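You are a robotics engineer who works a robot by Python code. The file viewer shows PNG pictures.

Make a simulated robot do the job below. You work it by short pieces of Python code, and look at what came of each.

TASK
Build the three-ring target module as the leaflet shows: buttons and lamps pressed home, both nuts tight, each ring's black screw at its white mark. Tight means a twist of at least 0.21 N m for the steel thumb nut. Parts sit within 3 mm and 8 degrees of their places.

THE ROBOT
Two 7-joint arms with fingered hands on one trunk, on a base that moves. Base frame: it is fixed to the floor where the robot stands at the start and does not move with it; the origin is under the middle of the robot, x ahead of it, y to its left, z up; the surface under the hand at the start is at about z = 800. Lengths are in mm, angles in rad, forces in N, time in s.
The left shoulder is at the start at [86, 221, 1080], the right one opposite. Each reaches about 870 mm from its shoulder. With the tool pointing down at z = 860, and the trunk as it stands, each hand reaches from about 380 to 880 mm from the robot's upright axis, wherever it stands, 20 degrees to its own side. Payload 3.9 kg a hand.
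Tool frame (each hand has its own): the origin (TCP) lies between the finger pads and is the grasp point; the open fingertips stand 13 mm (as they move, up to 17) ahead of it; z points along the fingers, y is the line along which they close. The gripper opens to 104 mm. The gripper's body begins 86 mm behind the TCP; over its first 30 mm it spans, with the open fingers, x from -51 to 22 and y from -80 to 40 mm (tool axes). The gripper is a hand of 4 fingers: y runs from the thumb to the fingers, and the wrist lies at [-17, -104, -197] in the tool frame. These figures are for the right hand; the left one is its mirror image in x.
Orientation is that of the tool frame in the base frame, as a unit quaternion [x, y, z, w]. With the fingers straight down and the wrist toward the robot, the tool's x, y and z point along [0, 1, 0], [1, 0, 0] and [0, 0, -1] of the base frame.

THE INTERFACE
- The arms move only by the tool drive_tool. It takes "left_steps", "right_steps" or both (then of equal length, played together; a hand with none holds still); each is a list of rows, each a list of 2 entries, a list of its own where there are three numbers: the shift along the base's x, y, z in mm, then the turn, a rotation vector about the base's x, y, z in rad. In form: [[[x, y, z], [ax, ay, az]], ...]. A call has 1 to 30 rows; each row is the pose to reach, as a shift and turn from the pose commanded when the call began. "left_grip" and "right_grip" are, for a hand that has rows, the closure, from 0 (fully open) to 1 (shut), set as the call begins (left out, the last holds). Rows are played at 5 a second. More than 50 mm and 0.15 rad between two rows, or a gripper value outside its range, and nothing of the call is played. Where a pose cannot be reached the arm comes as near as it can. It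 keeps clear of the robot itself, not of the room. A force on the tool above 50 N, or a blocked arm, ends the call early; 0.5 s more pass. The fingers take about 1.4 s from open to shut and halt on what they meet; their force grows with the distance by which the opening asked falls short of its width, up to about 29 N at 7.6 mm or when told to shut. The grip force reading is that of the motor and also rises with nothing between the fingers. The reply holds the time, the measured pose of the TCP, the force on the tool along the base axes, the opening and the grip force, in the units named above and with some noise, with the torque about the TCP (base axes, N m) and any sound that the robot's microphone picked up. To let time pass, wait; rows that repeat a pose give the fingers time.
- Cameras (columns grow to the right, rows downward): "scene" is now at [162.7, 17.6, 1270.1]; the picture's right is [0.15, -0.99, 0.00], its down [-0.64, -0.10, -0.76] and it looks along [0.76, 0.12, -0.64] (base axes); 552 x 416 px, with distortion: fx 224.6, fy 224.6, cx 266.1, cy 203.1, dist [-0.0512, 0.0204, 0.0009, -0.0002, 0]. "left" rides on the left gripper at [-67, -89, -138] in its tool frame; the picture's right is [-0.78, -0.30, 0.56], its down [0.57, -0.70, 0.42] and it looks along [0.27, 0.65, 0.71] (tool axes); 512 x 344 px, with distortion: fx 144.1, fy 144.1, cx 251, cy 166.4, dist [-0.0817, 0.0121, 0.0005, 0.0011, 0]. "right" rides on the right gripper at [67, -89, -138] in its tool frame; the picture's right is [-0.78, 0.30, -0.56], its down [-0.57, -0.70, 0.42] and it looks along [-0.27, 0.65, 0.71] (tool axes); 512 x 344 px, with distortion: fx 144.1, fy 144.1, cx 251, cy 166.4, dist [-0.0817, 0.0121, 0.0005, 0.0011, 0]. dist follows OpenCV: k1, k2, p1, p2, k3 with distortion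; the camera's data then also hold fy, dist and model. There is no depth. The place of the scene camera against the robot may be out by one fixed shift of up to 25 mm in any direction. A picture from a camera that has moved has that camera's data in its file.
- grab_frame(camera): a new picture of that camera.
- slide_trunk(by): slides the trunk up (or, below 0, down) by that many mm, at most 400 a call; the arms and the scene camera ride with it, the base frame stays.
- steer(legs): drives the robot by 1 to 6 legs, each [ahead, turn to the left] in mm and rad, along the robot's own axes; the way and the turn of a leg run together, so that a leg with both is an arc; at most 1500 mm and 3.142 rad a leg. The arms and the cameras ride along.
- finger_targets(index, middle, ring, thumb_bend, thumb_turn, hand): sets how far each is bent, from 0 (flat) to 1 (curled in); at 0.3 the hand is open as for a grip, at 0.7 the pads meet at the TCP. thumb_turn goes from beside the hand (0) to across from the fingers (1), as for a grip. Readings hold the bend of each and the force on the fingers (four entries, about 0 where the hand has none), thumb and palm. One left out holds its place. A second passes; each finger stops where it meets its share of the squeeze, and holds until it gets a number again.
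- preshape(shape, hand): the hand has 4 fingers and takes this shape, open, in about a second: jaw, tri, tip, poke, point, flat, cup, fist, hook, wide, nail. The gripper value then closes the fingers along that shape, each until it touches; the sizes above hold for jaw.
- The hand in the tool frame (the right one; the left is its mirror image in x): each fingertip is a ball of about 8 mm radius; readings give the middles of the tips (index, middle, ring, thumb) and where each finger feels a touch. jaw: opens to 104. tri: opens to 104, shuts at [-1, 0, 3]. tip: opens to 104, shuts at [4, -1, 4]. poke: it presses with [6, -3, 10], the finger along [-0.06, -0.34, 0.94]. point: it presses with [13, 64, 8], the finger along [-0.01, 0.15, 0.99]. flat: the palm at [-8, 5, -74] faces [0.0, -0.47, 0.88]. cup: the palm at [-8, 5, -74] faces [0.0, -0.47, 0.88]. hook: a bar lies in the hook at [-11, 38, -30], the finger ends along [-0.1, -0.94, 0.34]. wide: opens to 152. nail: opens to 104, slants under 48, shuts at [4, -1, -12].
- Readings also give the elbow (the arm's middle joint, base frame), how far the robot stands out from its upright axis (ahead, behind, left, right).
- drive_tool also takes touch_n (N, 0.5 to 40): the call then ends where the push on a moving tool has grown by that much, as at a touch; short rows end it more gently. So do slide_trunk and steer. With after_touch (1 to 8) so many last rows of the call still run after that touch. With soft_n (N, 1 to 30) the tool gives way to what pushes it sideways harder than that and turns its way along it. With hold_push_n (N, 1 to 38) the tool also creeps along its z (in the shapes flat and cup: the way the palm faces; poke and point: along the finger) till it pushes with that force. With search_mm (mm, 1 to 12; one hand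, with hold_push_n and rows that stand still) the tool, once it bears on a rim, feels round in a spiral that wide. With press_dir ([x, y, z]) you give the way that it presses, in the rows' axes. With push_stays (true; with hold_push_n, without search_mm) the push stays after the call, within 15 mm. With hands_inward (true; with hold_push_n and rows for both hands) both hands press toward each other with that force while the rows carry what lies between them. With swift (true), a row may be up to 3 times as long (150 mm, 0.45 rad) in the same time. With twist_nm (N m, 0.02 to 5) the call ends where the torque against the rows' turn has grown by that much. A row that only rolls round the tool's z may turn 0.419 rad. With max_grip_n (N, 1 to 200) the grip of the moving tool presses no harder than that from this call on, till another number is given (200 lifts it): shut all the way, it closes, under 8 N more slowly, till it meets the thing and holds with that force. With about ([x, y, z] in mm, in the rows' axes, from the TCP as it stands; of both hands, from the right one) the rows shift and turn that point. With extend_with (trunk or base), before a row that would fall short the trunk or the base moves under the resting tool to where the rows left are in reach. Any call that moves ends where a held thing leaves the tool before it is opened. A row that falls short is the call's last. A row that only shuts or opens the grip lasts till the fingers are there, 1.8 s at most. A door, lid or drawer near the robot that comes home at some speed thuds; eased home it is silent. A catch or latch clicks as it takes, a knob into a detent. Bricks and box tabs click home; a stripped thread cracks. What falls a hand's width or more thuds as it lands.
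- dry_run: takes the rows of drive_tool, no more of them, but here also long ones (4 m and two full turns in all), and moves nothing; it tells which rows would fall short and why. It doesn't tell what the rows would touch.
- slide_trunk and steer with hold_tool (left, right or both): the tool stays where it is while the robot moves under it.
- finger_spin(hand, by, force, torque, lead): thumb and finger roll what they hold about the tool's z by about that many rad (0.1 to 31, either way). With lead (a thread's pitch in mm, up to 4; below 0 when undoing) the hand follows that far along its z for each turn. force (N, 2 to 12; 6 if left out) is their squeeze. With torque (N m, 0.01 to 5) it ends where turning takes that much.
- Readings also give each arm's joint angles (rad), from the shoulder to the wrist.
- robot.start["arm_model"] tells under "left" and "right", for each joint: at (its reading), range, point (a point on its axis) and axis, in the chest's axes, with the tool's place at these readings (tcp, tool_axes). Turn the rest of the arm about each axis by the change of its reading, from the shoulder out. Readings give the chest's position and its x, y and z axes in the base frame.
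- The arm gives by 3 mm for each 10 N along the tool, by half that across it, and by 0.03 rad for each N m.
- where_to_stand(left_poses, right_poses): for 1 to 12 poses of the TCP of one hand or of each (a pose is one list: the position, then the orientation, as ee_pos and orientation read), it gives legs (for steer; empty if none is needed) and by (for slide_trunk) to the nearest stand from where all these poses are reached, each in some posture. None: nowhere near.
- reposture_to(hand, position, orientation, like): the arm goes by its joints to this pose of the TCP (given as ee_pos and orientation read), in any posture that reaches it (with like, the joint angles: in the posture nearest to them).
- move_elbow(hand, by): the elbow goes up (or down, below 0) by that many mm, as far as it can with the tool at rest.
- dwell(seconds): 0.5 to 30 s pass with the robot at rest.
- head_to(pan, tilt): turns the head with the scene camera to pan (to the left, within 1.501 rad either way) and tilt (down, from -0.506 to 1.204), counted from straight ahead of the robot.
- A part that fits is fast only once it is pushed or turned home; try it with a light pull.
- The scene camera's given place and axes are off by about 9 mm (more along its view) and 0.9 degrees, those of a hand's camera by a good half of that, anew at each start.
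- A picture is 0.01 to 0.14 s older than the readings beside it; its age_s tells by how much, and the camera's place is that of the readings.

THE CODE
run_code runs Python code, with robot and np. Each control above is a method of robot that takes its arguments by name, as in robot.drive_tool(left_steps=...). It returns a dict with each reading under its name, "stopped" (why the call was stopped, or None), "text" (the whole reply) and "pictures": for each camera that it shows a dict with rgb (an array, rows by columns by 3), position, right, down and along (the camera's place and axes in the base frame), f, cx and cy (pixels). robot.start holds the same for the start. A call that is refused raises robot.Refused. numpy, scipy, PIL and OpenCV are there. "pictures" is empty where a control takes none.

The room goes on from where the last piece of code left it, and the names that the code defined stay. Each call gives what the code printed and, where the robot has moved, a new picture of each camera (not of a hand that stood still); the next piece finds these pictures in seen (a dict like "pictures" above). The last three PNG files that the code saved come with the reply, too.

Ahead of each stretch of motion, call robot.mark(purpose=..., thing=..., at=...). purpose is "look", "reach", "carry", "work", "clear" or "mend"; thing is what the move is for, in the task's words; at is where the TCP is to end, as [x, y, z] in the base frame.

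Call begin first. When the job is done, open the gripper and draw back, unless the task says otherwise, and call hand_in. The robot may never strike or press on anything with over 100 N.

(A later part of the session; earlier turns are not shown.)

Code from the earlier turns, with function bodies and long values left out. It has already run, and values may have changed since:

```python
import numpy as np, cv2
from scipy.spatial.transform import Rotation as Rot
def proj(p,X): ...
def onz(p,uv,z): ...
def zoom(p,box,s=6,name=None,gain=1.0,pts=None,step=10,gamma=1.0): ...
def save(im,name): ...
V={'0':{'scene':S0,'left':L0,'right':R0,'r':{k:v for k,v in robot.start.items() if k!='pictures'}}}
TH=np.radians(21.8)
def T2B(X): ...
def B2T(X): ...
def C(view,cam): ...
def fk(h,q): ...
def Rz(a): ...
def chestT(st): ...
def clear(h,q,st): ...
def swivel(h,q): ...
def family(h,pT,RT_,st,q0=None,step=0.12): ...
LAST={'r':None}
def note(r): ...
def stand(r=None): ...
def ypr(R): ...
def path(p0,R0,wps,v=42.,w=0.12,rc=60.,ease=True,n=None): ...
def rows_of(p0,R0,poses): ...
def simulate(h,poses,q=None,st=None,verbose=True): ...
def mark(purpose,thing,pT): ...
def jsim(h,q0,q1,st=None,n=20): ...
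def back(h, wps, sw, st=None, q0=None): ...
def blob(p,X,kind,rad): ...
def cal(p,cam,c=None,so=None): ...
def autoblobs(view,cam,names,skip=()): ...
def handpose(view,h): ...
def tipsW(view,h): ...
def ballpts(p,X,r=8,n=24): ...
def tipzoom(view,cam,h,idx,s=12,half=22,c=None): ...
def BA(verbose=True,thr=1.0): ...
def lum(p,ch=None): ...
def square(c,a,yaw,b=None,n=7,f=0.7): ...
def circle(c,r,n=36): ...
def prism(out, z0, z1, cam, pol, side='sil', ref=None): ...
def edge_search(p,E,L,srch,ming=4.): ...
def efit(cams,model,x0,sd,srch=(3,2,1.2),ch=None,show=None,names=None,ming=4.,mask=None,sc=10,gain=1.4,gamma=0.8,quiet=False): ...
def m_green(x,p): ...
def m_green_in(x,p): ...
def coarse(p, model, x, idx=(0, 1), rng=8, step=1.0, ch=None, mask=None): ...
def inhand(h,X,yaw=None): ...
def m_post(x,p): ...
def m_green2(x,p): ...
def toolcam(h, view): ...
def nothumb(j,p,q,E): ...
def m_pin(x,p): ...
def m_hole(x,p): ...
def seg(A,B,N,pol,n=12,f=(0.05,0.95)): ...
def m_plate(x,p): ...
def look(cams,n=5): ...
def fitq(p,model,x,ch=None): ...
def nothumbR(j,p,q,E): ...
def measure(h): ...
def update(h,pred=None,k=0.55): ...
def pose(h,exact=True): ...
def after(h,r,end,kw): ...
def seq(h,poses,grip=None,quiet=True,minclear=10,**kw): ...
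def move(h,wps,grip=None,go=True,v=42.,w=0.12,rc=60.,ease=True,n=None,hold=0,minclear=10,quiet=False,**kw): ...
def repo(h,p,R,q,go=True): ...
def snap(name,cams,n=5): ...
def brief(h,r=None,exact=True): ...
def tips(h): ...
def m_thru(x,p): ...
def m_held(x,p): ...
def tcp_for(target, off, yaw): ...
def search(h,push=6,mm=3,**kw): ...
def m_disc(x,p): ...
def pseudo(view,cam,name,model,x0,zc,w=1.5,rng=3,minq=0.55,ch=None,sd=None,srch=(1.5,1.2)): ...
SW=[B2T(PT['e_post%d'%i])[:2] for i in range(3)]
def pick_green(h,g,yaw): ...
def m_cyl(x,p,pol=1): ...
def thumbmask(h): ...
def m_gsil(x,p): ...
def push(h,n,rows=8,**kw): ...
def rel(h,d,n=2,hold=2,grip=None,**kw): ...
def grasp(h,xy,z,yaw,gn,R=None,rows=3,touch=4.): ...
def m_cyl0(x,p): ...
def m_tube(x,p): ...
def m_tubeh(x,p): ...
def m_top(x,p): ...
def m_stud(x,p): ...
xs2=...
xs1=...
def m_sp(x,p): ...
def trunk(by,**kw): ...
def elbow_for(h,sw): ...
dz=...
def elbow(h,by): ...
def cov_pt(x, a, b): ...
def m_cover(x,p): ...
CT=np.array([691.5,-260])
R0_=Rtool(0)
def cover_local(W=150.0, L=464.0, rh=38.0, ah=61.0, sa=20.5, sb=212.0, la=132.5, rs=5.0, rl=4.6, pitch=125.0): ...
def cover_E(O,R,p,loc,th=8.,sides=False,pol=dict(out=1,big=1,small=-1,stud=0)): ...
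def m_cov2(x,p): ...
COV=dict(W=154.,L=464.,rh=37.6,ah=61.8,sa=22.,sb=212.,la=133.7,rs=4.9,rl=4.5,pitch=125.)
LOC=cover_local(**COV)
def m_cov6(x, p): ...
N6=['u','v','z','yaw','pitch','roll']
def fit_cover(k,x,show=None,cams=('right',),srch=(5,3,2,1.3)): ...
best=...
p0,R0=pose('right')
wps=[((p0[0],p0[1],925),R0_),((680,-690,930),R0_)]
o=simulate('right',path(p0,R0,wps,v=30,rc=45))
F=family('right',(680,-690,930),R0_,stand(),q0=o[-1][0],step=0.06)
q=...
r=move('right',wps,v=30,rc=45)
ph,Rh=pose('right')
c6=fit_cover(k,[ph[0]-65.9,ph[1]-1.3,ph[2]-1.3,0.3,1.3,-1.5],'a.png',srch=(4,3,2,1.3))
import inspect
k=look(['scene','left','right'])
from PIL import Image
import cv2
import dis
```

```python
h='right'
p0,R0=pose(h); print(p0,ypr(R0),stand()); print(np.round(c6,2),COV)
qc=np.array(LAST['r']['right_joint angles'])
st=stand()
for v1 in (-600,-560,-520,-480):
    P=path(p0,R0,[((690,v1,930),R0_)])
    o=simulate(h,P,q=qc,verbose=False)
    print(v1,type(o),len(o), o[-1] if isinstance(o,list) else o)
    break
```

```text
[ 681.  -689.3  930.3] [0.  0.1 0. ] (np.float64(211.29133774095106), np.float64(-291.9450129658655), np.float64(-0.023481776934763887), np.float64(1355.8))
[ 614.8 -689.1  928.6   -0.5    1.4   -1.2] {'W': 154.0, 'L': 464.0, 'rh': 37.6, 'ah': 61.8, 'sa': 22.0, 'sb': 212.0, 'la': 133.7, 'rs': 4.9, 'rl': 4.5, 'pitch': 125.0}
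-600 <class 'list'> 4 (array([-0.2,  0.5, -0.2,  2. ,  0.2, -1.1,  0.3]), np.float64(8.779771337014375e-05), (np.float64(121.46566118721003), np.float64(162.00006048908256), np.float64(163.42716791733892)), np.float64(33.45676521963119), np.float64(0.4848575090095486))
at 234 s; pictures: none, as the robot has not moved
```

```python
np.set_printoptions(precision=2,suppress=True,linewidth=170)
for v1 in (-620,-580,-540,-500,-460):
    P=path(p0,R0,[((690,v1,930),R0_)])
    o=simulate(h,P,q=qc,verbose=False); q1=o[-1][0]
    F=family(h,np.array([690,v1,930.]),R0_,st,q0=q1,step=0.06)
    sws=[swivel(h,q) for q in F]
    ez=[fk(h,q)[2][3][2] for q in F]
    print('v1',v1,'arrive sw %.0f'%o[-1][3],'minclear',np.round(np.min([x[2] for x in o],0)),'family sw range %.0f..%.0f'%(min(sws),max(sws)),'highest elbow at sw %.0f'%sws[int(np.argmax(ez))])
    for sw in (80,95,110,125):
        q2=min(F,key=lambda q:abs(swivel(h,q)-sw))
        P2=path(np.array([690,v1,930.]),R0_,[((693,-260,930),R0_),((693,-260,870),R0_)])
        o2=simulate(h,P2,q=q2,verbose=False)
        print('    sw %.0f'%swivel(h,q2),np.round(q2,2),'dz %.0f'%(fk(h,q2)[2][3][2]-fk(h,q1)[2][3][2]),'-> end sw %.0f'%o2[-1][3],'clear',np.round(np.min([x[2] for x in o2],0)),'margin %.2f'%min(x[4] for x in o2),np.round(o2[-1][0],2))
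```

```text
v1 -620 arrive sw 36 minclear [132. 162. 168.] family sw range -26..108 highest elbow at sw 108
    sw 80 [-0.04  1.2  -0.63  2.03  0.32 -0.76  1.01] dz 130 -> end sw 33 clear [-32. 159. 137.] margin 0.43 [ 0.38  0.28 -1.16  1.58 -0.17 -1.25  1.32]
    sw 95 [ 0.19  1.39 -0.95  2.03  0.24 -0.66  1.3 ] dz 182 -> end sw 46 clear [ -7. 159. 137.] margin 0.42 [ 0.53  0.37 -1.32  1.6  -0.06 -1.26  1.48]
    sw 108 [ 0.58  1.5  -1.42  2.02  0.11 -0.57  1.61] dz 229 -> end sw 65 clear [ 38. 159. 137.] margin 0.41 [ 0.77  0.45 -1.56  1.64  0.11 -1.24  1.72]
    sw 108 [ 0.58  1.5  -1.42  2.02  0.11 -0.57  1.61] dz 229 -> end sw 65 clear [ 38. 159. 137.] margin 0.41 [ 0.77  0.45 -1.56  1.64  0.11 -1.24  1.72]
v1 -580 arrive sw 31 minclear [105. 162. 159.] family sw range -24..105 highest elbow at sw 105
    sw 79 [ 0.07  1.19 -0.78  2.07  0.24 -0.83  1.14] dz 137 -> end sw 37 clear [-24. 159. 137.] margin 0.43 [ 0.43  0.32 -1.22  1.59 -0.13 -1.25  1.37]
    sw 95 [ 0.37  1.37 -1.15  2.07  0.17 -0.73  1.43] dz 193 -> end sw 53 clear [ 10. 159. 137.] margin 0.42 [ 0.62  0.41 -1.41  1.62  0.01 -1.25  1.57]
    sw 105 [ 0.67  1.44 -1.51  2.06  0.09 -0.67  1.65] dz 230 -> end sw 68 clear [ 45. 159. 137.] margin 0.41 [ 0.82  0.46 -1.61  1.65  0.14 -1.23  1.77]
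    sw 105 [ 0.67  1.44 -1.51  2.06  0.09 -0.67  1.65] dz 230 -> end sw 68 clear [ 45. 159. 137.] margin 0.41 [ 0.82  0.46 -1.61  1.65  0.14 -1.23  1.77]
v1 -540 arrive sw 26 minclear [ 74. 162. 151.] family sw range -25..102 highest elbow at sw 102
    sw 80 [ 0.23  1.19 -0.97  2.09  0.17 -0.89  1.29] dz 149 -> end sw 44 clear [-10. 159. 137.] margin 0.42 [ 0.51  0.36 -1.3   1.6  -0.07 -1.26  1.46]
    sw 95 [ 0.56  1.33 -1.36  2.09  0.13 -0.81  1.56] dz 203 -> end sw 61 clear [ 29. 159. 137.] margin 0.41 [ 0.72  0.44 -1.52  1.64  0.08 -1.25  1.67]
    sw 102 [ 0.77  1.36 -1.6   2.09  0.09 -0.78  1.7 ] dz 230 -> end sw 72 clear [ 52. 159. 137.] margin 0.41 [ 0.87  0.47 -1.66  1.66  0.16 -1.22  1.81]
    sw 102 [ 0.77  1.36 -1.6   2.09  0.09 -0.78  1.7 ] dz 230 -> end sw 72 clear [ 52. 159. 137.] margin 0.41 [ 0.87  0.47 -1.66  1.66  0.16 -1.22  1.81]
v1 -500 arrive sw 20 minclear [ 43. 162. 143.] family sw range -26..100 highest elbow at sw 100
    sw 81 [ 0.4   1.17 -1.17  2.1   0.13 -0.96  1.42] dz 159 -> end sw 52 clear [  7. 159. 137.] margin 0.42 [ 0.6   0.4  -1.39  1.62 -0.   -1.26  1.55]
    sw 96 [ 0.75  1.26 -1.56  2.1   0.11 -0.89  1.68] dz 214 -> end sw 70 clear [ 48. 159. 137.] margin 0.41 [ 0.84  0.46 -1.63  1.65  0.15 -1.23  1.79]
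    sw 100 [ 0.86  1.27 -1.68  2.1   0.1  -0.87  1.76] dz 229 -> end sw 76 clear [ 57. 159. 137.] margin 0.41 [ 0.92  0.47 -1.71  1.66  0.19 -1.21  1.86]
    sw 100 [ 0.86  1.27 -1.68  2.1   0.1  -0.87  1.76] dz 229 -> end sw 76 clear [ 57. 159. 137.] margin 0.41 [ 0.92  0.47 -1.71  1.66  0.19 -1.21  1.86]
v1 -460 arrive sw 15 minclear [ 16. 162. 138.] family sw range -29..97 highest elbow at sw 97
    sw 80 [ 0.55  1.1  -1.32  2.09  0.12 -1.04  1.52] dz 163 -> end sw 58 clear [ 21. 159. 137.] margin 0.43 [ 0.68  0.43 -1.47  1.63  0.05 -1.25  1.63]
    sw 94 [ 0.87  1.16 -1.67  2.1   0.12 -0.98  1.76] dz 216 -> end sw 75 clear [ 57. 159. 137.] margin 0.42 [ 0.91  0.47 -1.7   1.66  0.19 -1.21  1.85]
    sw 97 [ 0.94  1.16 -1.75  2.1   0.12 -0.96  1.81] dz 227 -> end sw 79 clear [ 62. 159. 137.] margin 0.42 [ 0.96  0.47 -1.75  1.67  0.22 -1.2   1.9 ]
    sw 97 [ 0.94  1.16 -1.75  2.1   0.12 -0.96  1.81] dz 227 -> end sw 79 clear [ 62. 159. 137.] margin 0.42 [ 0.96  0.47 -1.75  1.67  0.22 -1.2   1.9 ]
at 234 s; pictures: none, as the robot has not moved
```

```python
def Rcov(x): return Rz(np.radians(x[3]))@Rot.from_rotvec([0,-np.radians(x[4]),0]).as_matrix()@Rot.from_rotvec([np.radians(x[5]),0,0]).as_matrix()
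def x_of(pc,Rc):
    a=Rot.from_matrix(Rc).as_euler('ZYX',degrees=True); return np.array([*pc,a[0],-a[1],a[2]])
def inhand(x):
    p,R=pose('right'); return R.T@(np.array(x[:3])-p),R.T@Rcov(x)
def tool_for(x,IH):
    R=Rcov(x)@IH[1].T; return np.array(x[:3])-R@IH[0],R
def cov_now(IH):
    p,R=pose('right'); return x_of(p+R@IH[0],R@IH[1])
IH=inhand(c6); print(IH[0],cov_now(IH))
pT,RT=tool_for([627.3,-260,885,-0.24,1.4,0],IH); print(pT,ypr(RT))
mark('carry','cover',pT)
r=move('right',[((688,-520,930),RT)],v=30)
q,dz=elbow_for('right',100); print(q,dz)
r=elbow('right',float(min(dz+5,235)))
print(swivel('right',np.array(r['right_joint angles'])),stand(),tips('right'))
```

```text
[  0.14 -66.12   1.86] [ 614.84 -689.14  928.56   -0.46    1.42   -1.18]
[ 693.42 -259.87  886.73] [0.27 0.1  1.21]
sim right 8 rows: ik err 2068.6 min clear leaf/wall/table [ 1491.   317. -2209.] swivel [47. 49. 49. 48. 47. 46. 46. 46. 46.] margin 0.00 q end [2.96, 1.03, -1.63, 0.57, 1.57, -1.75, -0.02]
Traceback (most recent call last):
  File "code95", line 13, in <module>
    r=move('right',[((688,-520,930),RT)],v=30)
AssertionError: reach
at 234 s; pictures: none, as the robot has not moved
```

```python
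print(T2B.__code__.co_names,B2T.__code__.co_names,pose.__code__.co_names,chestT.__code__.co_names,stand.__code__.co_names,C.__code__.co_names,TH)
dis.dis(T2B)
```

```text
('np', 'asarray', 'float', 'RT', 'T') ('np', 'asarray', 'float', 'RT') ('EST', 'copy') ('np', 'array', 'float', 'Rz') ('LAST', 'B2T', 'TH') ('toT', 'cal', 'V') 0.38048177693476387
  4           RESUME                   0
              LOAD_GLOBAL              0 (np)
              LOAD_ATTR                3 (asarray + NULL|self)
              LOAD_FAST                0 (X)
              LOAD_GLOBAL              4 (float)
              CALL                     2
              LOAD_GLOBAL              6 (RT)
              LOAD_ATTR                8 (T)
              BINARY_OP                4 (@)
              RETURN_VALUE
at 234 s; pictures: none, as the robot has not moved
```

```python
RT=Rz(TH)
print([k_ for k_ in LAST['r'].keys()])
print(B2T(LAST['r']['right_ee_pos']),pose('right')[0],stand())
# list of global names used by helper functions, so that I do not overwrite them
import types
used=set()
def names(co):
    s=set(i.argval for i in dis.get_instructions(co) if i.opname=='LOAD_GLOBAL')
    for c_ in co.co_consts:
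        if isinstance(c_,types.CodeType): s|=names(c_)
    return s
for n_,f_ in list(globals().items()):
    if isinstance(f_,types.FunctionType) and f_.__globals__ is globals(): used|=names(f_.__code__)
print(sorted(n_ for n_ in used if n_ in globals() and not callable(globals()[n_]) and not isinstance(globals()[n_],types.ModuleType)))
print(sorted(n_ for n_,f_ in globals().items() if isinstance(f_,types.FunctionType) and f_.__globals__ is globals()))
```

```text
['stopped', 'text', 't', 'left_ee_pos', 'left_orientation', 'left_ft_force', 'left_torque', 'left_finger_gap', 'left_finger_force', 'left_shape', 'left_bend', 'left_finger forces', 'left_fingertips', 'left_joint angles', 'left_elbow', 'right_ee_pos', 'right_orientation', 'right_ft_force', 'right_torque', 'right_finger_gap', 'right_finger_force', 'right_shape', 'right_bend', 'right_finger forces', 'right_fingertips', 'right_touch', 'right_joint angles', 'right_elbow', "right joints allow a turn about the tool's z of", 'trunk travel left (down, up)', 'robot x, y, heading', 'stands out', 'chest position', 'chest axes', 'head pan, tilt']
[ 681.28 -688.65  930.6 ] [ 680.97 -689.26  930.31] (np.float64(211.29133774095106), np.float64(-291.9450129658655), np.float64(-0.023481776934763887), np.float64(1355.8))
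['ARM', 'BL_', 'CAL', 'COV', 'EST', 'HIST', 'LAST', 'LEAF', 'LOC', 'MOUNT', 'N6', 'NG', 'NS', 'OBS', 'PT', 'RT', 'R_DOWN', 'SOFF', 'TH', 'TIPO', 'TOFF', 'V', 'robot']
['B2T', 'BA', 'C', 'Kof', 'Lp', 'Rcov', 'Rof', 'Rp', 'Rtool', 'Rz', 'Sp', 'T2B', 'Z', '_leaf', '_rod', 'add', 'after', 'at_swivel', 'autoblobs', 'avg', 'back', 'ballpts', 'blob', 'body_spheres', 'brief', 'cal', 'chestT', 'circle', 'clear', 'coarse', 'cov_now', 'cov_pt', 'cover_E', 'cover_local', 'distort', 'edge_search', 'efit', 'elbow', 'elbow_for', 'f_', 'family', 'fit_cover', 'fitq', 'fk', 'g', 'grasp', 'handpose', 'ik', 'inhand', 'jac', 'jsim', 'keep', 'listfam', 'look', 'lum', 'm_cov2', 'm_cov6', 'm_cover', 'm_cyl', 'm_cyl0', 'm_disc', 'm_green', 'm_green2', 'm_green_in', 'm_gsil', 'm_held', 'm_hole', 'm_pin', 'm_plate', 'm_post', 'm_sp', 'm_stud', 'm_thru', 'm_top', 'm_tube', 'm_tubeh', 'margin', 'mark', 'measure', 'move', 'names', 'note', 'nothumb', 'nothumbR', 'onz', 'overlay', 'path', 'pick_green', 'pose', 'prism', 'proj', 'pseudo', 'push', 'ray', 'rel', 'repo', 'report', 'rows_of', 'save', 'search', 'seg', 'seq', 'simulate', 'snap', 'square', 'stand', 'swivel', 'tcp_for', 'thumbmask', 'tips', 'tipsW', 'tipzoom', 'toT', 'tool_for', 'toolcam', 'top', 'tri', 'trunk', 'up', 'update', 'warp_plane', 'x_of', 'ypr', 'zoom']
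at 234 s; pictures: none, as the robot has not moved
```

```python
pT,Rt=tool_for([627.3,-260,885,-0.24,1.4,0],IH); print(pT,ypr(Rt))
mark('carry','cover',pT)
r=move('right',[((688,-520,930),Rt)],v=30)
q,dz=elbow_for('right',100); print(q,dz)
r=elbow('right',float(min(dz+5,235)))
print(swivel('right',np.array(r['right_joint angles'])),stand(),tips('right'))
```

```text
[ 693.42 -259.87  886.73] [0.27 0.1  1.21]
sim right 8 rows: ik err 0.0 min clear leaf/wall/table [ 61. 164. 148.] swivel [43. 40. 37. 34. 30. 27. 24. 23. 23.] margin 0.46 q end [-0.18, 0.38, -0.36, 2.05, 0.05, -1.14, 0.45]
R t 236.3 [ 688.08 -519.01  929.5 ] ypr [0.31 0.22 1.12] F [ 0.45  0.58 -5.9 ] M [0.01, -0.29, 0.02] gap 41.4 gf 28.9 [14.8, 13.6, 0.0, 0.0, 28.5, 0.0] sw 24 q6 -1.14 mg 0.47
   > right_touch: [[9.6, 26.2, 3.8], [-10.5, 25.8, 3.4], -, [0.9, -28.4, 3.0]]
[ 0.77  1.32 -1.59  2.1   0.1  -0.8   1.71] 224.33285939845936
R t 238.7 [ 687.88 -518.51  929.33] ypr [0.35 0.29 1.08] F [ 0.04 -0.45 -5.9 ] M [-0.03, -0.29, 0.01] gap 41.4 gf 28.6 [14.8, 14.2, 0.1, 0.0, 29.1, 0.0] sw 101 q6 -0.80 mg 0.42
   > right_touch: [[9.9, 26.2, 4.5], [-11.7, 27.4, 4.2], -, [0.2, -28.7, 3.3]]
[ 0.79  1.32 -1.63  2.09  0.09 -0.8   1.73]
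100.90978814096178 (np.float64(210.69709621366644), np.float64(-291.2765243666729), np.float64(-0.023481776934763887), np.float64(1357.1)) [[9.2, 31.2, 4.1], [-10.3, 30.8, 3.1], [-29.9, -3.9, -64.4], [-0.3, -33.3, 3.1]]
at 239 s; pictures: scene, right
```

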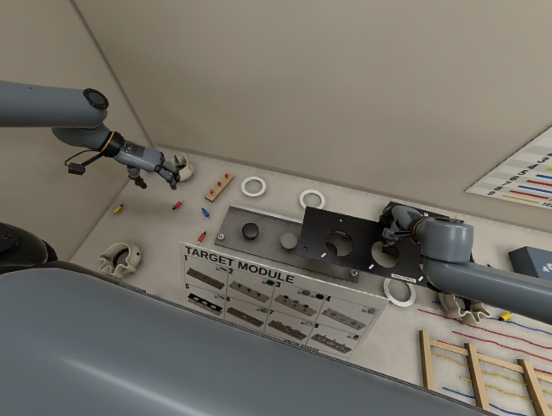

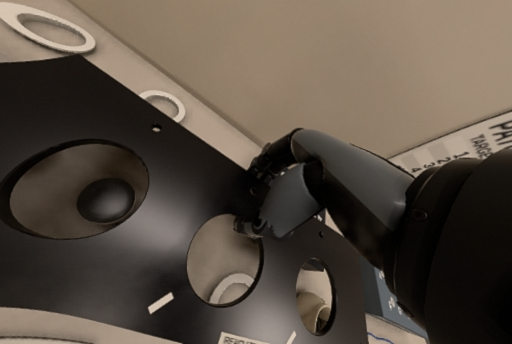

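```python
k=look(['scene','left','right'])
x0=cov_now(IH); print(x0)
res=fit_cover(k,x0,show='f',cams=('right',))
print(res)
```

```text
[ 621.75 -518.74  927.81   -0.16    1.21   -0.13]
fit u=622.0(0.1), v=-519.5(0.1), z=927.8(0.1), yaw=0.5(0.0), pitch=1.1(0.2), roll=-0.2(0.0) | n,mad [(62, 0.21)]
Traceback (most recent call last):
  File "code99", line 3, in <module>
    res=fit_cover(k,x0,show='f',cams=('right',))
  File "code89", line 7, in fit_cover
    return efit([C(k,c) for c in cams],m_cov6,x,[4,4,4,1,3,1],srch=srch,names=N6,show=show,gain=1.8,gamma=0.7)
ValueError: unknown file extension:
at 239 s; pictures: none, as the robot has not moved
```

```python
res=fit_cover(k,x0,show='f.png',cams=('right',))
c7=np.array(res[0] if isinstance(res,tuple) else res); print(c7)
res2=fit_cover(k,c7,show='g.png',cams=('scene',))
IH=inhand(c7); print(IH[0])
pT,Rt=tool_for([627.3,-260,880,-0.24,1.1,0],IH); print(pT,ypr(Rt))
move('right',[((pT[0],pT[1],925),Rt),(pT,Rt)],go=False,v=30)
```

```text
fit u=622.0(0.1), v=-519.5(0.1), z=927.8(0.1), yaw=0.5(0.0), pitch=1.1(0.2), roll=-0.2(0.0) | n,mad [(62, 0.21)]
[ 622.02 -519.48  927.84    0.52    1.14   -0.23]
fit u=622.8(1.2), v=-519.4(1.0), z=926.2(2.3), yaw=0.2(0.2), pitch=1.6(0.6), roll=-0.6(0.3) | n,mad [(50, 0.16)]
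[ -0.6  -65.86   1.82]
[ 693.17 -259.91  881.45] [-0.41  0.33  1.32]
sim right 12 rows: ik err 0.0 min clear leaf/wall/table [ 59. 159. 148.] swivel [99. 92. 85. 79. 75. 73. 73.] margin 0.42 q end [0.89, 0.49, -1.66, 1.69, 0.18, -1.22, 1.83]
at 239 s; pictures: f.png, g.png
```

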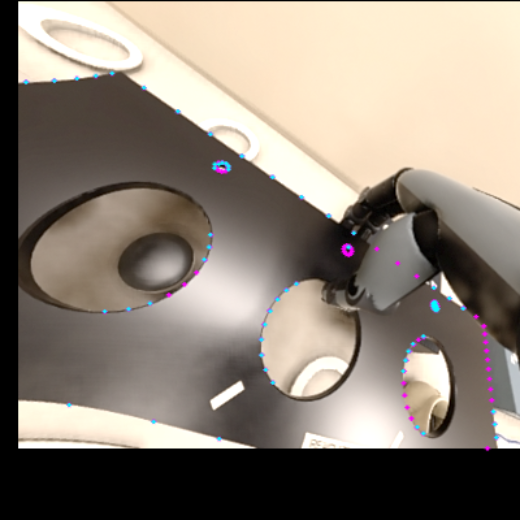

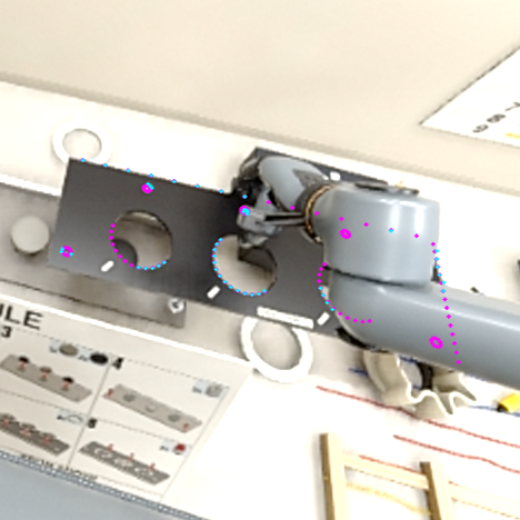

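```python
pT,Rt=tool_for([627.3,-260,874,-0.1,1.1,0],IH); print(pT,ypr(Rt))
mark('carry','cover',pT-[0,0,20])
r=move('right',[((pT[0],pT[1],915),Rt),(pT,Rt)],v=30,rc=40)
k=look(['scene','left','right'])
x0=cov_now(IH); print(x0)
res=fit_cover(k,x0,show='f.png',cams=('right',))
res2=fit_cover(k,x0,show='g.png',cams=('left',))
res3=fit_cover(k,x0,show='h.png',cams=('scene',))
```

```text
[ 693.17 -259.75  875.45] [-0.27  0.33  1.32]
sim right 12 rows: ik err 0.0 min clear leaf/wall/table [ 56. 159. 142.] swivel [99. 92. 85. 79. 75. 73. 73.] margin 0.42 q end [0.88, 0.49, -1.66, 1.68, 0.17, -1.21, 1.83]
R t 242.1 [ 693.1  -260.89  876.21] ypr [-0.19  0.3   1.29] F [-0.19  0.07 -5.  ] M [-0.03, -0.26, 0.03] gap 40.9 gf 28.7 [15.3, 13.7, 0.0, 0.0, 29.2, 0.0] sw 74 q6 -1.21 mg 0.80
   > right_touch: [[9.9, 27.3, 3.9], [-10.7, 27.6, 3.6], -, [0.1, -27.9, 2.8]]
[ 627.23 -261.23  874.72   -0.02    1.13   -0.02]
fit u=627.1(0.2), v=-260.8(0.2), z=874.2(0.2), yaw=-0.3(0.1), pitch=1.6(0.2), roll=-0.1(0.1) | n,mad [(54, 0.19)]
fit u=629.1(0.5), v=-259.7(1.7), z=873.8(1.0), yaw=-0.2(0.1), pitch=1.9(0.4), roll=0.1(0.1) | n,mad [(87, 0.14)]
fit u=629.5(0.5), v=-260.2(0.6), z=872.9(0.6), yaw=-0.3(0.2), pitch=1.2(0.4), roll=-0.3(0.4) | n,mad [(71, 0.19)]
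at 242 s; pictures: scene, right, f.png, g.png, h.png
```

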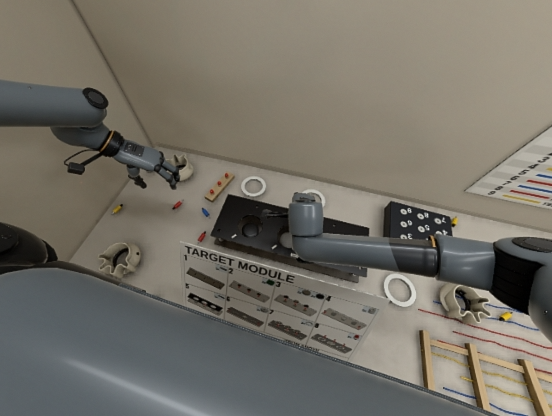

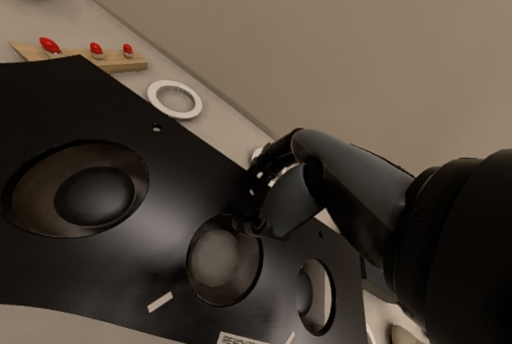

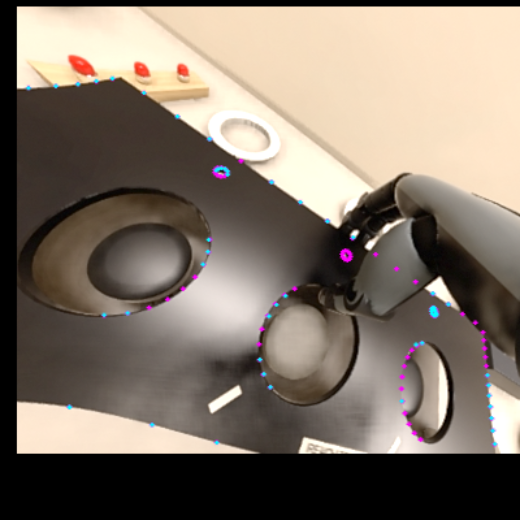

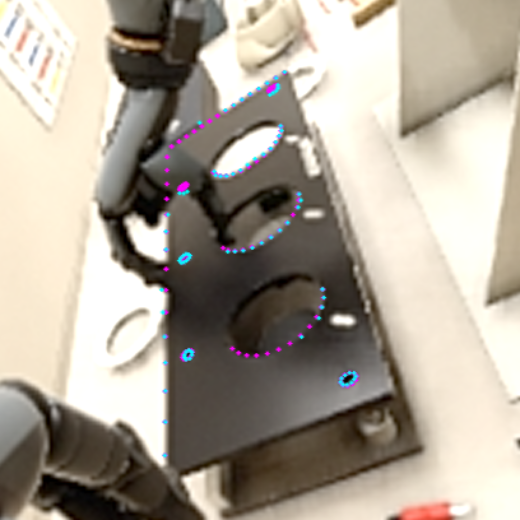

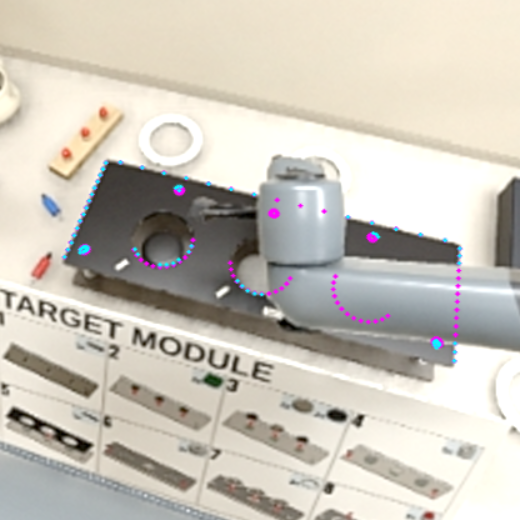

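```python
kk=k; print(kk, list(V.keys())[-6:])
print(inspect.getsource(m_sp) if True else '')
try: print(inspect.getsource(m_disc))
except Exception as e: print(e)
print(xs1,xs2,SW)
kpre=list(V.keys())[-3]
for cam in ('left','scene'):
    for key in (kpre,kk):
        p_=C(key,cam); print(cam,key,np.round(p_['position'],2),np.round(p_['along'],4))
pl=C(kk,'left'); 
a=proj(pl,np.array([588.4,-48.1,845.])); print(a)
zoom(pl,(int(a[0])-30,int(a[1])-32,int(a[0])+30,int(a[1])+22),s=14,name='a.png',gain=1.8,gamma=0.7)
zoom(C(kpre,'left'),(int(a[0])-30,int(a[1])-32,int(a[0])+30,int(a[1])+22),s=14,name='b.png',gain=1.8,gamma=0.7)
pr=C(kk,'right'); zoom(pr,(0,120,350,344),s=3,name='c.png',gain=2.5,gamma=0.7,step=50)
```

```text
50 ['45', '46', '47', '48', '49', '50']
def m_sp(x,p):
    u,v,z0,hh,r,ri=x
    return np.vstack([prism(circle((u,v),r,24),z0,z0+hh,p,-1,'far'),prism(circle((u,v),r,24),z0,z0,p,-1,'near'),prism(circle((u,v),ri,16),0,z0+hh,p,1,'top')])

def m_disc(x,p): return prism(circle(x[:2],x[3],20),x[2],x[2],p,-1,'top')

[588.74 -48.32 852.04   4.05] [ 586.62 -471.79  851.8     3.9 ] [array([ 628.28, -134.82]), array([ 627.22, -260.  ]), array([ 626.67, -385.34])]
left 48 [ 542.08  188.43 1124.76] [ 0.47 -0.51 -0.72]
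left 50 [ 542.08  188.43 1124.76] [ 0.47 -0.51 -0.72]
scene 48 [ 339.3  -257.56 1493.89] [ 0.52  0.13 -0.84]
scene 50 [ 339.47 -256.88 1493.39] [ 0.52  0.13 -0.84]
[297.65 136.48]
at 242 s; pictures: a.png, b.png, c.png
```

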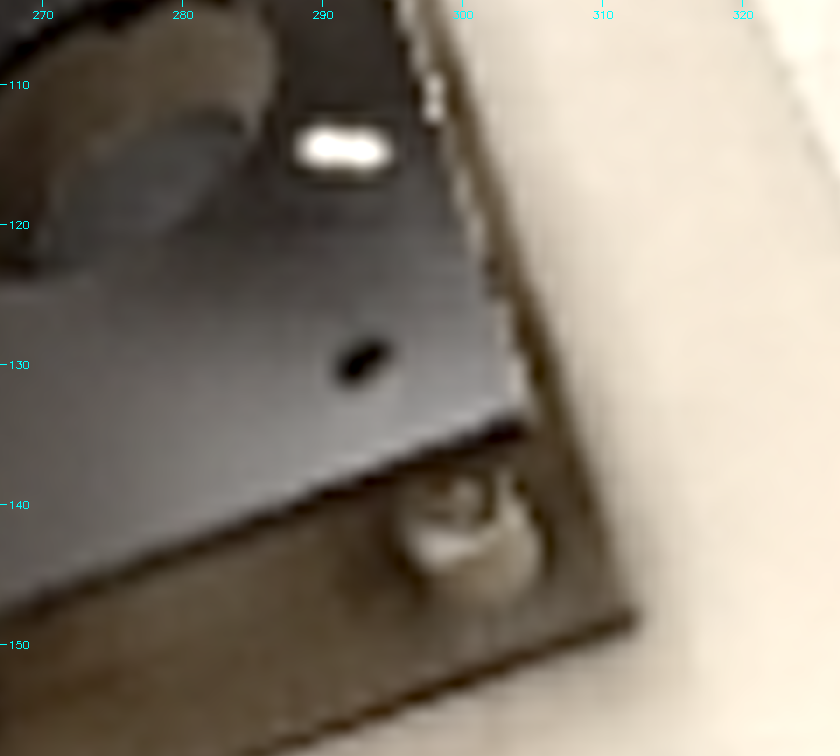

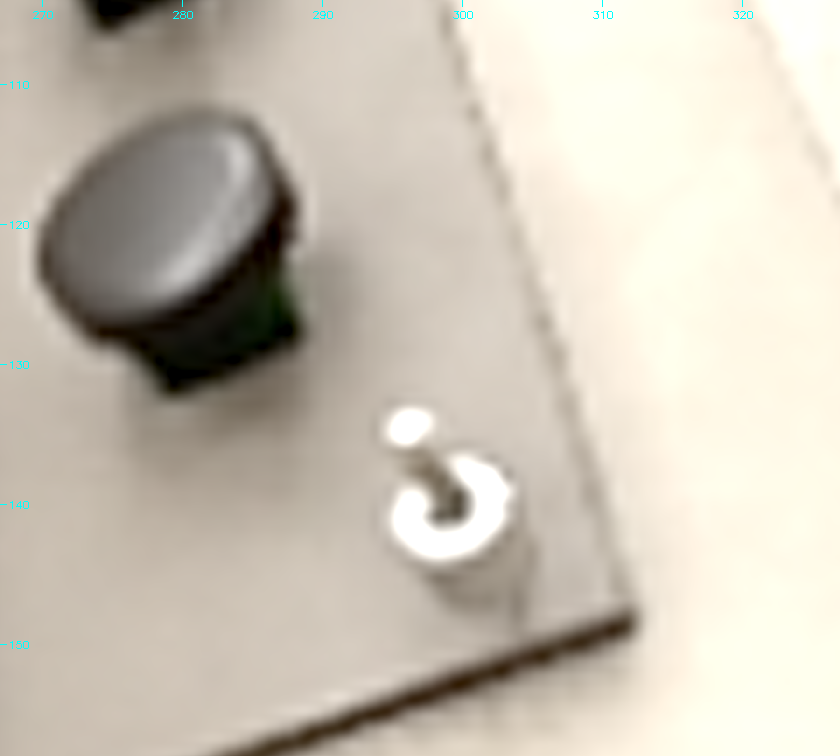

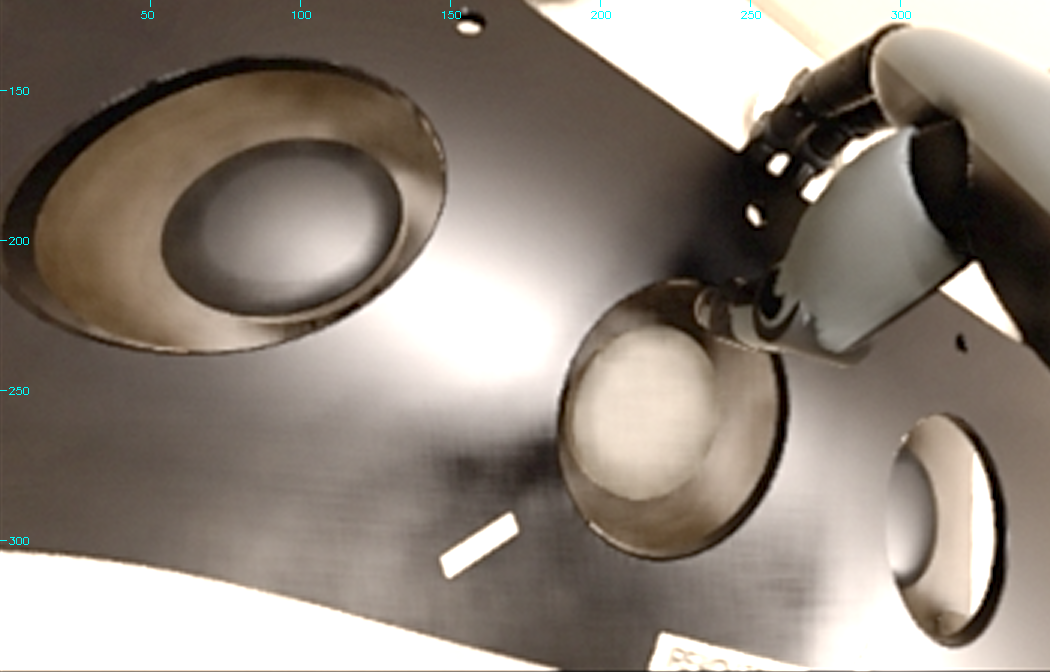

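```python
def cen(p,uv,rad,dark=True,frac=0.35):
    im=np.asarray(p['rgb'],float).mean(2); x,y=uv
    for it in range(3):
        yy,xx=np.mgrid[int(round(y))-rad:int(round(y))+rad+1,int(round(x))-rad:int(round(x))+rad+1]
        I=im[yy,xx]; m=np.hypot(xx-x,yy-y)<=rad+0.3
        bg=np.median(I[(np.hypot(xx-x,yy-y)>rad-1)&m]); w=(bg-I) if dark else (I-bg)
        w=np.clip(w-frac*w[m].max(),0,None)*m
        x,y=(w*xx).sum()/w.sum(),(w*yy).sum()/w.sum()
    return np.array([x,y])
pl0=C('48','left')
hs=cen(pl,(293,129.8),4); stp=cen(pl0,(296.2,134.5),3,dark=False)
print(hs,stp)
for z in (872,873,874): print('hole',z,onz(pl,hs,z))
for z in (852,853,854): print('stud top',z,onz(pl0,stp,z))
r_=efit([pl0],lambda x,p:prism(circle(x[:2],x[3],20),x[2],x[2],p,1,'top'),[588.4,-48.1,832,10],[3,3,0.01,2],names=['u','v','z','r'])
ps=C('50','scene'); ps0=C('48','scene')
for nm,X in (('L',(588.4,-48.1)),('R',(586.6,-471.9))):
    a=proj(ps,np.array([X[0]+2,X[1],873.])); h_=cen(ps,a,3); print(nm,'scene hole',a,h_,onz(ps,h_,873))
    a0=proj(ps0,np.array([*X,853.]))
    zoom(ps0,(int(a0[0])-14,int(a0[1])-14,int(a0[0])+14,int(a0[1])+14),s=18,name=nm+'.png',gain=1.2,pts=[proj(ps0,np.array([*X,z])) for z in (812,832,853)])
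# buttons seen by the right camera
for i in (0,1):
    efit([pr],lambda x,p:prism(circle(x[:2],x[4],40),x[2],x[2]+x[3],p,-1 if i==0 else 1),[*SW[i],836,11,27],[3,3,0.5,0.5,0.5],names=['u','v','z0','h','r'],ming=1.0,show='c.png' if i==0 else None,gain=2.5)
```

```text
[292.77 129.63] [296.18 134.49]
hole 872 [590.53 -49.82 872.  ]
hole 873 [590.34 -48.88 873.  ]
hole 874 [590.15 -47.94 874.  ]
stud top 852 [589.38 -49.7  852.  ]
stud top 853 [589.2  -48.83 853.  ]
stud top 854 [589.03 -47.95 854.  ]
fit u=589.3(0.3), v=-46.1(0.4), z=832.0(0.0), r=4.7(0.2) | n,mad [(19, 0.08)]
L scene hole [218.48 229.5 ] [218.38 229.44] [590.51 -47.71 873.  ]
R scene hole [359.59 266.72] [361.46 267.48] [ 587.78 -477.22  873.  ]
fit u=626.8(0.2), v=-134.6(0.4), z0=836.0(0.5), h=11.1(0.5), r=28.0(0.3) | n,mad [(21, 0.18)]
fit u=628.1(0.6), v=-261.0(0.5), z0=836.0(0.5), h=11.0(0.5), r=27.1(0.3) | n,mad [(15, 0.18)]
at 242 s; pictures: L.png, R.png, c.png
```

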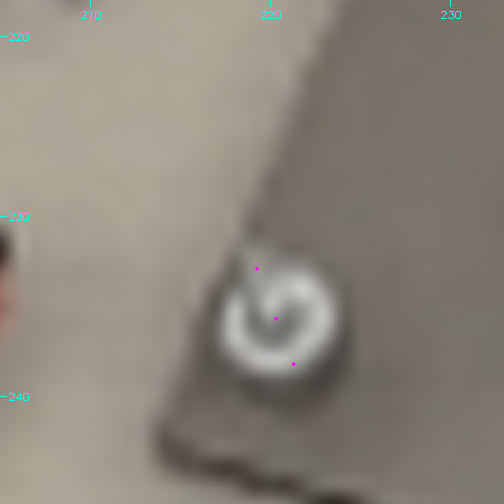

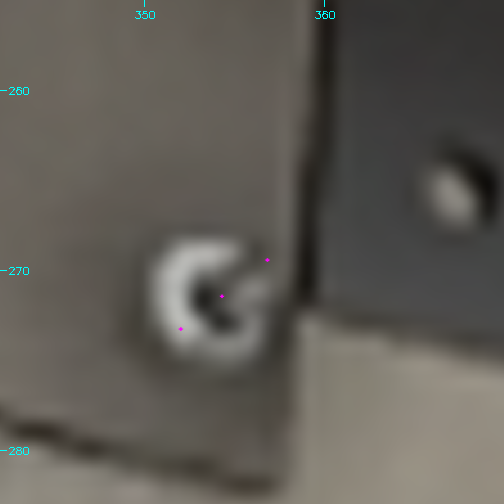

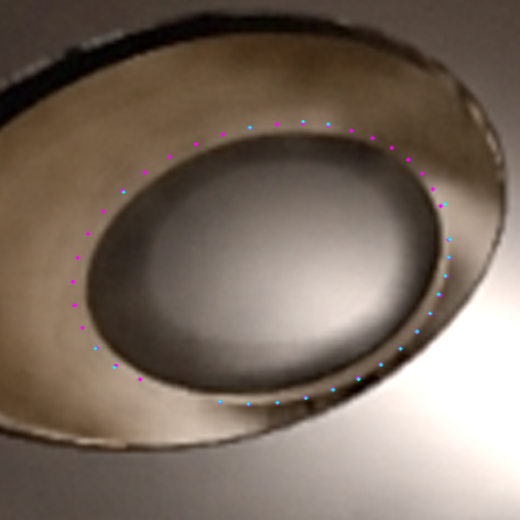

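```python
for i in (0,1):
    efit([pr],lambda x,p:prism(circle(x[:2],x[4],40),x[2],x[2]+x[3],p,1 if i==0 else -1),[*SW[i],836,11,27],[3,3,0.5,0.5,0.5],names=['u','v','z0','h','r'],ming=1.0,show='c%d.png'%i,gain=2.5)
# buttons in the earlier left and scene pictures
for cam_ in (pl0,ps0):
    for i in (0,2):
        efit([cam_],lambda x,p:prism(circle(x[:2],x[4],40),x[2],x[2]+x[3],p,1),[*SW[i],836,11,27],[3,3,0.5,0.5,0.5],names=['u','v','z0','h','r'],ming=2.0)
res=efit([pl,ps],m_cov6,x0,[4,4,4,1,3,1],srch=(5,3,2,1.3),names=N6)
```

```text
fit u=627.7(0.1), v=-131.3(0.4), z0=836.0(0.5), h=0.0(1.1), r=28.7(0.2) | n,mad [(39, 0.07)]
fit u=626.8(0.2), v=-264.4(0.6), z0=836.1(0.5), h=1.1(2.3), r=28.5(0.5) | n,mad [(32, 0.18)]
fit u=628.2(0.3), v=-134.1(0.8), z0=836.0(0.5), h=11.1(0.5), r=26.9(0.2) | n,mad [(32, 0.04)]
fit u=627.8(0.5), v=-384.5(1.5), z0=836.0(0.5), h=11.5(0.8), r=26.9(0.4) | n,mad [(38, 0.19)]
fit u=627.0(0.4), v=-135.5(0.3), z0=836.0(0.5), h=11.1(0.5), r=26.9(0.2) | n,mad [(38, 0.06)]
fit u=625.8(0.4), v=-385.1(0.3), z0=836.0(0.5), h=11.1(0.5), r=27.0(0.2) | n,mad [(37, 0.07)]
fit u=629.2(0.2), v=-260.8(0.2), z=873.1(0.2), yaw=-0.3(0.1), pitch=1.7(0.2), roll=0.0(0.1) | n,mad [(87, 0.17), (72, 0.2)]
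at 242 s; pictures: c0.png, c1.png
```

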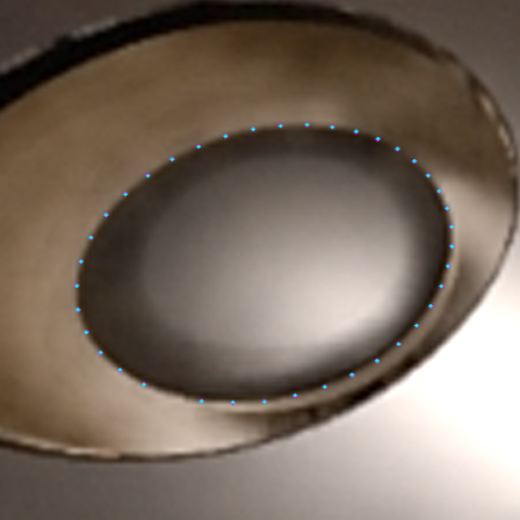

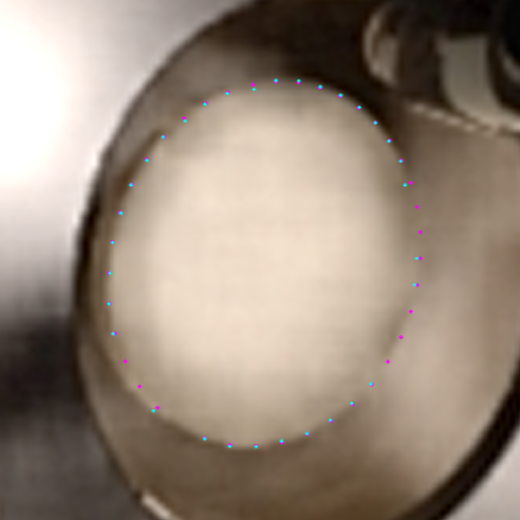

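```python
p0,R0=pose('right'); print(p0)
p1=p0+[-1.1,0.6,-6]
mark('carry','cover',[p1[0],p1[1],846])
poses=[(p0+[-0.7,0.4,-3],R0),(p1,R0)]+[(p1-[0,0,d],R0) for d in np.arange(2.0,27,2.0)]
r=seq('right',poses,touch_n=3.0)
print(r['stopped'],r['text'][-600:])
```

```text
[ 693.1  -260.89  876.21]
R t 244.7 [ 692.83 -260.6   858.61] ypr [-0.13  0.35  1.38] F [-1.23  0.71 -5.2 ] M [0.03, -0.26, -0.01] gap 40.9 gf 29.1 [15.3, 14.0, 0.0, 0.0, 31.3, 0.0] sw 73 q6 -1.18 mg 0.83
   > right_touch: [[9.3, 26.5, 4.2], [-11.2, 27.2, 4.1], -, [-0.1, -27.9, 2.9]]
   > stopped in row 10 (right hand): the force on the tool changed by as much as was asked; the commanded pose now lies on the row's line, as far along as the tool got
stopped in row 10 (right hand): the force on the tool changed by as much as was asked; the commanded pose now lies on the row's line, as far along as the tool got 6, 0.466, -1.677, 1.627, 0.157, -1.175, 1.845]
right_elbow: [691.2, -363.5, 1183.7]
right joints allow a turn about the tool's z of: [1.745, -2.793]
trunk travel left (down, up): [-808.0, 132.0]
robot x, y, heading: [299.7, -192.7, 0.357]
stands out: [549.0, 235.0, 593.0, 366.0]
chest position: [303.3, -193.7, 1355.6]
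chest axes: [[0.9367, 0.3501, -0.0004], [-0.3501, 0.9367, -0.0002], [0.0003, 0.0003, 1.0]]
head pan, tilt: [0.3, 1.0]
stopped in row 10 (right hand): the force on the tool changed by as much as was asked; the commanded pose now lies on the row's line, as far along as the tool got
at 245 s; pictures: scene, right
```

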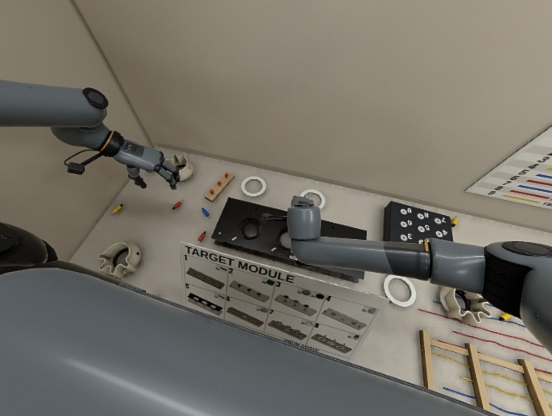

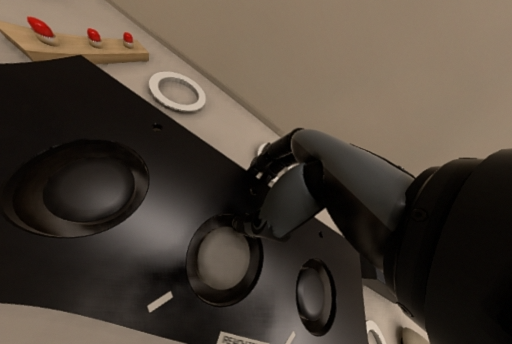

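```python
k=look(['scene','left','right'])
x0=cov_now(IH); print(x0)
pl=C(k,'left'); ps=C(k,'scene'); pr=C(k,'right')
res=fit_cover(k,x0,cams=('right',))
res=efit([pl,ps],m_cov6,x0,[4,4,4,1,3,1],srch=(5,3,2,1.3),names=N6)
zoom(pl,(267,104,327,158),s=12,name='a.png',gain=1.8,gamma=0.7)
a=proj(ps,np.array([586.6,-471.9,855])); zoom(ps,(int(a[0])-20,int(a[1])-16,int(a[0])+20,int(a[1])+16),s=14,name='b.png',gain=2,gamma=0.7)
a=proj(pl,np.array([586.6,-471.9,855])); zoom(pl,(int(a[0])-20,int(a[1])-16,int(a[0])+20,int(a[1])+16),s=14,name='c.png',gain=2,gamma=0.7)
```

```text
[ 626.96 -261.01  857.18    0.03    1.09    0.07]
fit u=627.1(0.1), v=-260.7(0.2), z=856.8(0.1), yaw=-0.3(0.1), pitch=1.3(0.2), roll=-0.1(0.0) | n,mad [(57, 0.16)]
fit u=628.3(0.3), v=-260.7(0.2), z=856.1(0.3), yaw=-0.1(0.1), pitch=0.8(0.3), roll=0.2(0.1) | n,mad [(80, 0.24), (67, 0.16)]
at 245 s; pictures: a.png, b.png, c.png
```

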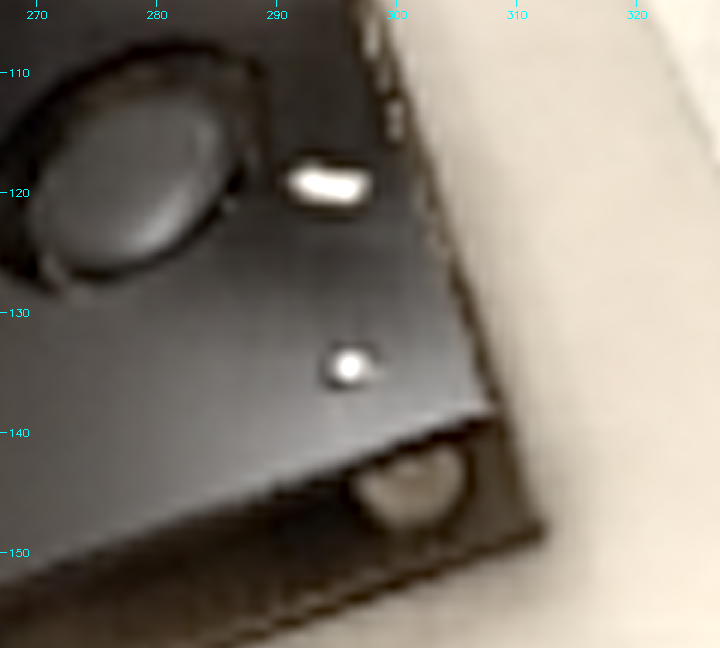

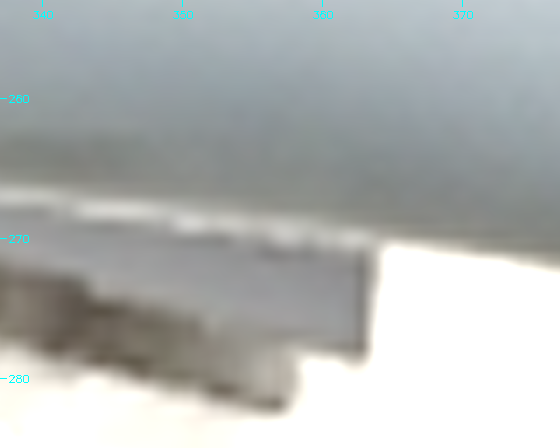

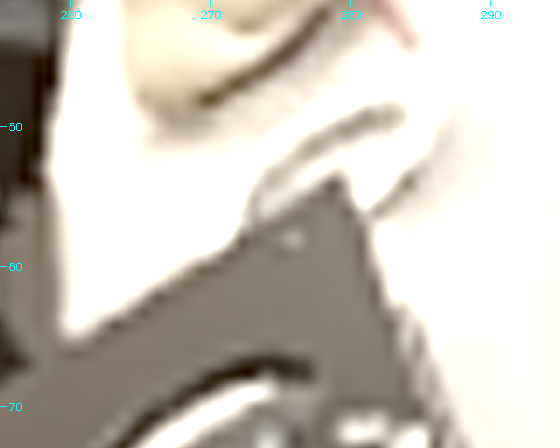

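```python
p0,R0=pose('right')
poses=[(p0+[-0.5,0.3,-d],R0) for d in np.arange(1.5,17,1.5)]
r=seq('right',poses,touch_n=5.0)
print(r['stopped'],r['right_bend'],tips('right'))
```

```text
R t 245.9 [ 692.56 -260.97  858.03] ypr [-0.13  0.35  1.34] F [ 1.89  0.43 -4.2 ] M [0.02, -0.22, 0.0] gap 40.9 gf 29.1 [15.9, 14.8, 0.0, 0.0, 35.4, 0.1] sw 73 q6 -1.18 mg 0.83
   > right_touch: [[9.6, 26.7, 3.3], [-10.2, 26.7, 4.5], -, [1.5, -28.7, 3.4]]
   > stopped in row 4 (right hand): the force on the tool changed by as much as was asked; the commanded pose now lies on the row's line, as far along as the tool got
stopped in row 4 (right hand): the force on the tool changed by as much as was asked; the commanded pose now lies on the row's line, as far along as the tool got [0.52, 0.52, 1.0, 0.6, 1.0] [[9.2, 31.2, 4.1], [-10.3, 30.8, 3.1], [-29.9, -3.9, -64.4], [-0.3, -33.3, 3.1]]
at 246 s; pictures: scene
```

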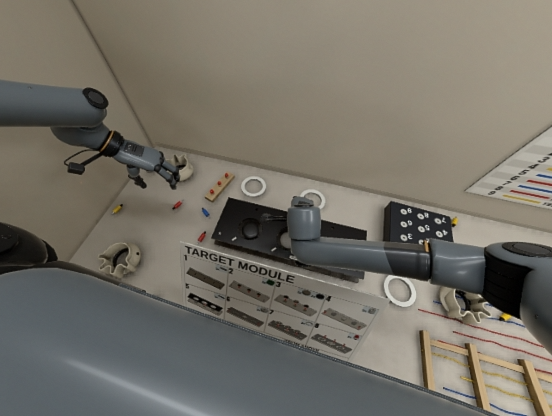

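```python
p0,R0=pose('right')
mark('carry','cover',[p0[0],p0[1],843])
r=seq('right',[(p0+[-1.0,0,0.6],R0),(p0+[-2.0,0,0.8],R0)])
r=note(robot.finger_targets(hand='right',thumb_bend=0.15)); update('right'); brief('right'); print(r['right_bend'],tips('right'))
k=look(['scene','left','right']); pl=C(k,'left'); ps=C(k,'scene')
x0=cov_now(IH)
res=efit([pl,ps],m_cov6,x0,[4,4,10,1,6,2],srch=(6,4,2,1.3),names=N6,show='a.png')
```

```text
R t 246.4 [ 691.29 -260.71  858.66] ypr [-0.25  0.25  1.33] F [ 3.84  0.19 -5.2 ] M [0.01, -0.29, 0.03] gap 40.9 gf 29.2 [16.8, 15.6, 0.1, 0.0, 37.4, 0.0] sw 73 q6 -1.18 mg 0.83
   > right_touch: [[8.9, 26.7, 4.1], [-11.2, 26.8, 4.0], -, [0.9, -29.2, 4.2]]
R t 247.6 [ 700.12 -260.7   861.43] ypr [-0.98 -0.77  1.52] F [19.07  3.25  0.7 ] M [0.05, -0.15, -0.18] gap 57.9 gf 9.3 [0.1, 0.0, 0.1, 0.1, 18.5, 0.0] sw 73 q6 -1.19 mg 0.82
   > right_touch: [-, -, -, [2.3, -47.2, 12.5]]
[0.51, 0.51, 1.0, 0.36, 1.0] [[9.3, 32.3, 3.7], [-10.8, 31.3, 4.4], [-29.9, -3.9, -64.4], [-1.4, -41.2, 6.3]]
fit u=634.1(0.5), v=-267.2(0.4), z=847.2(0.5), yaw=-1.2(0.2), pitch=-1.5(0.5), roll=2.8(0.1) | n,mad [(45, 0.31), (52, 0.29)]
at 248 s; pictures: scene, right, a.png
```

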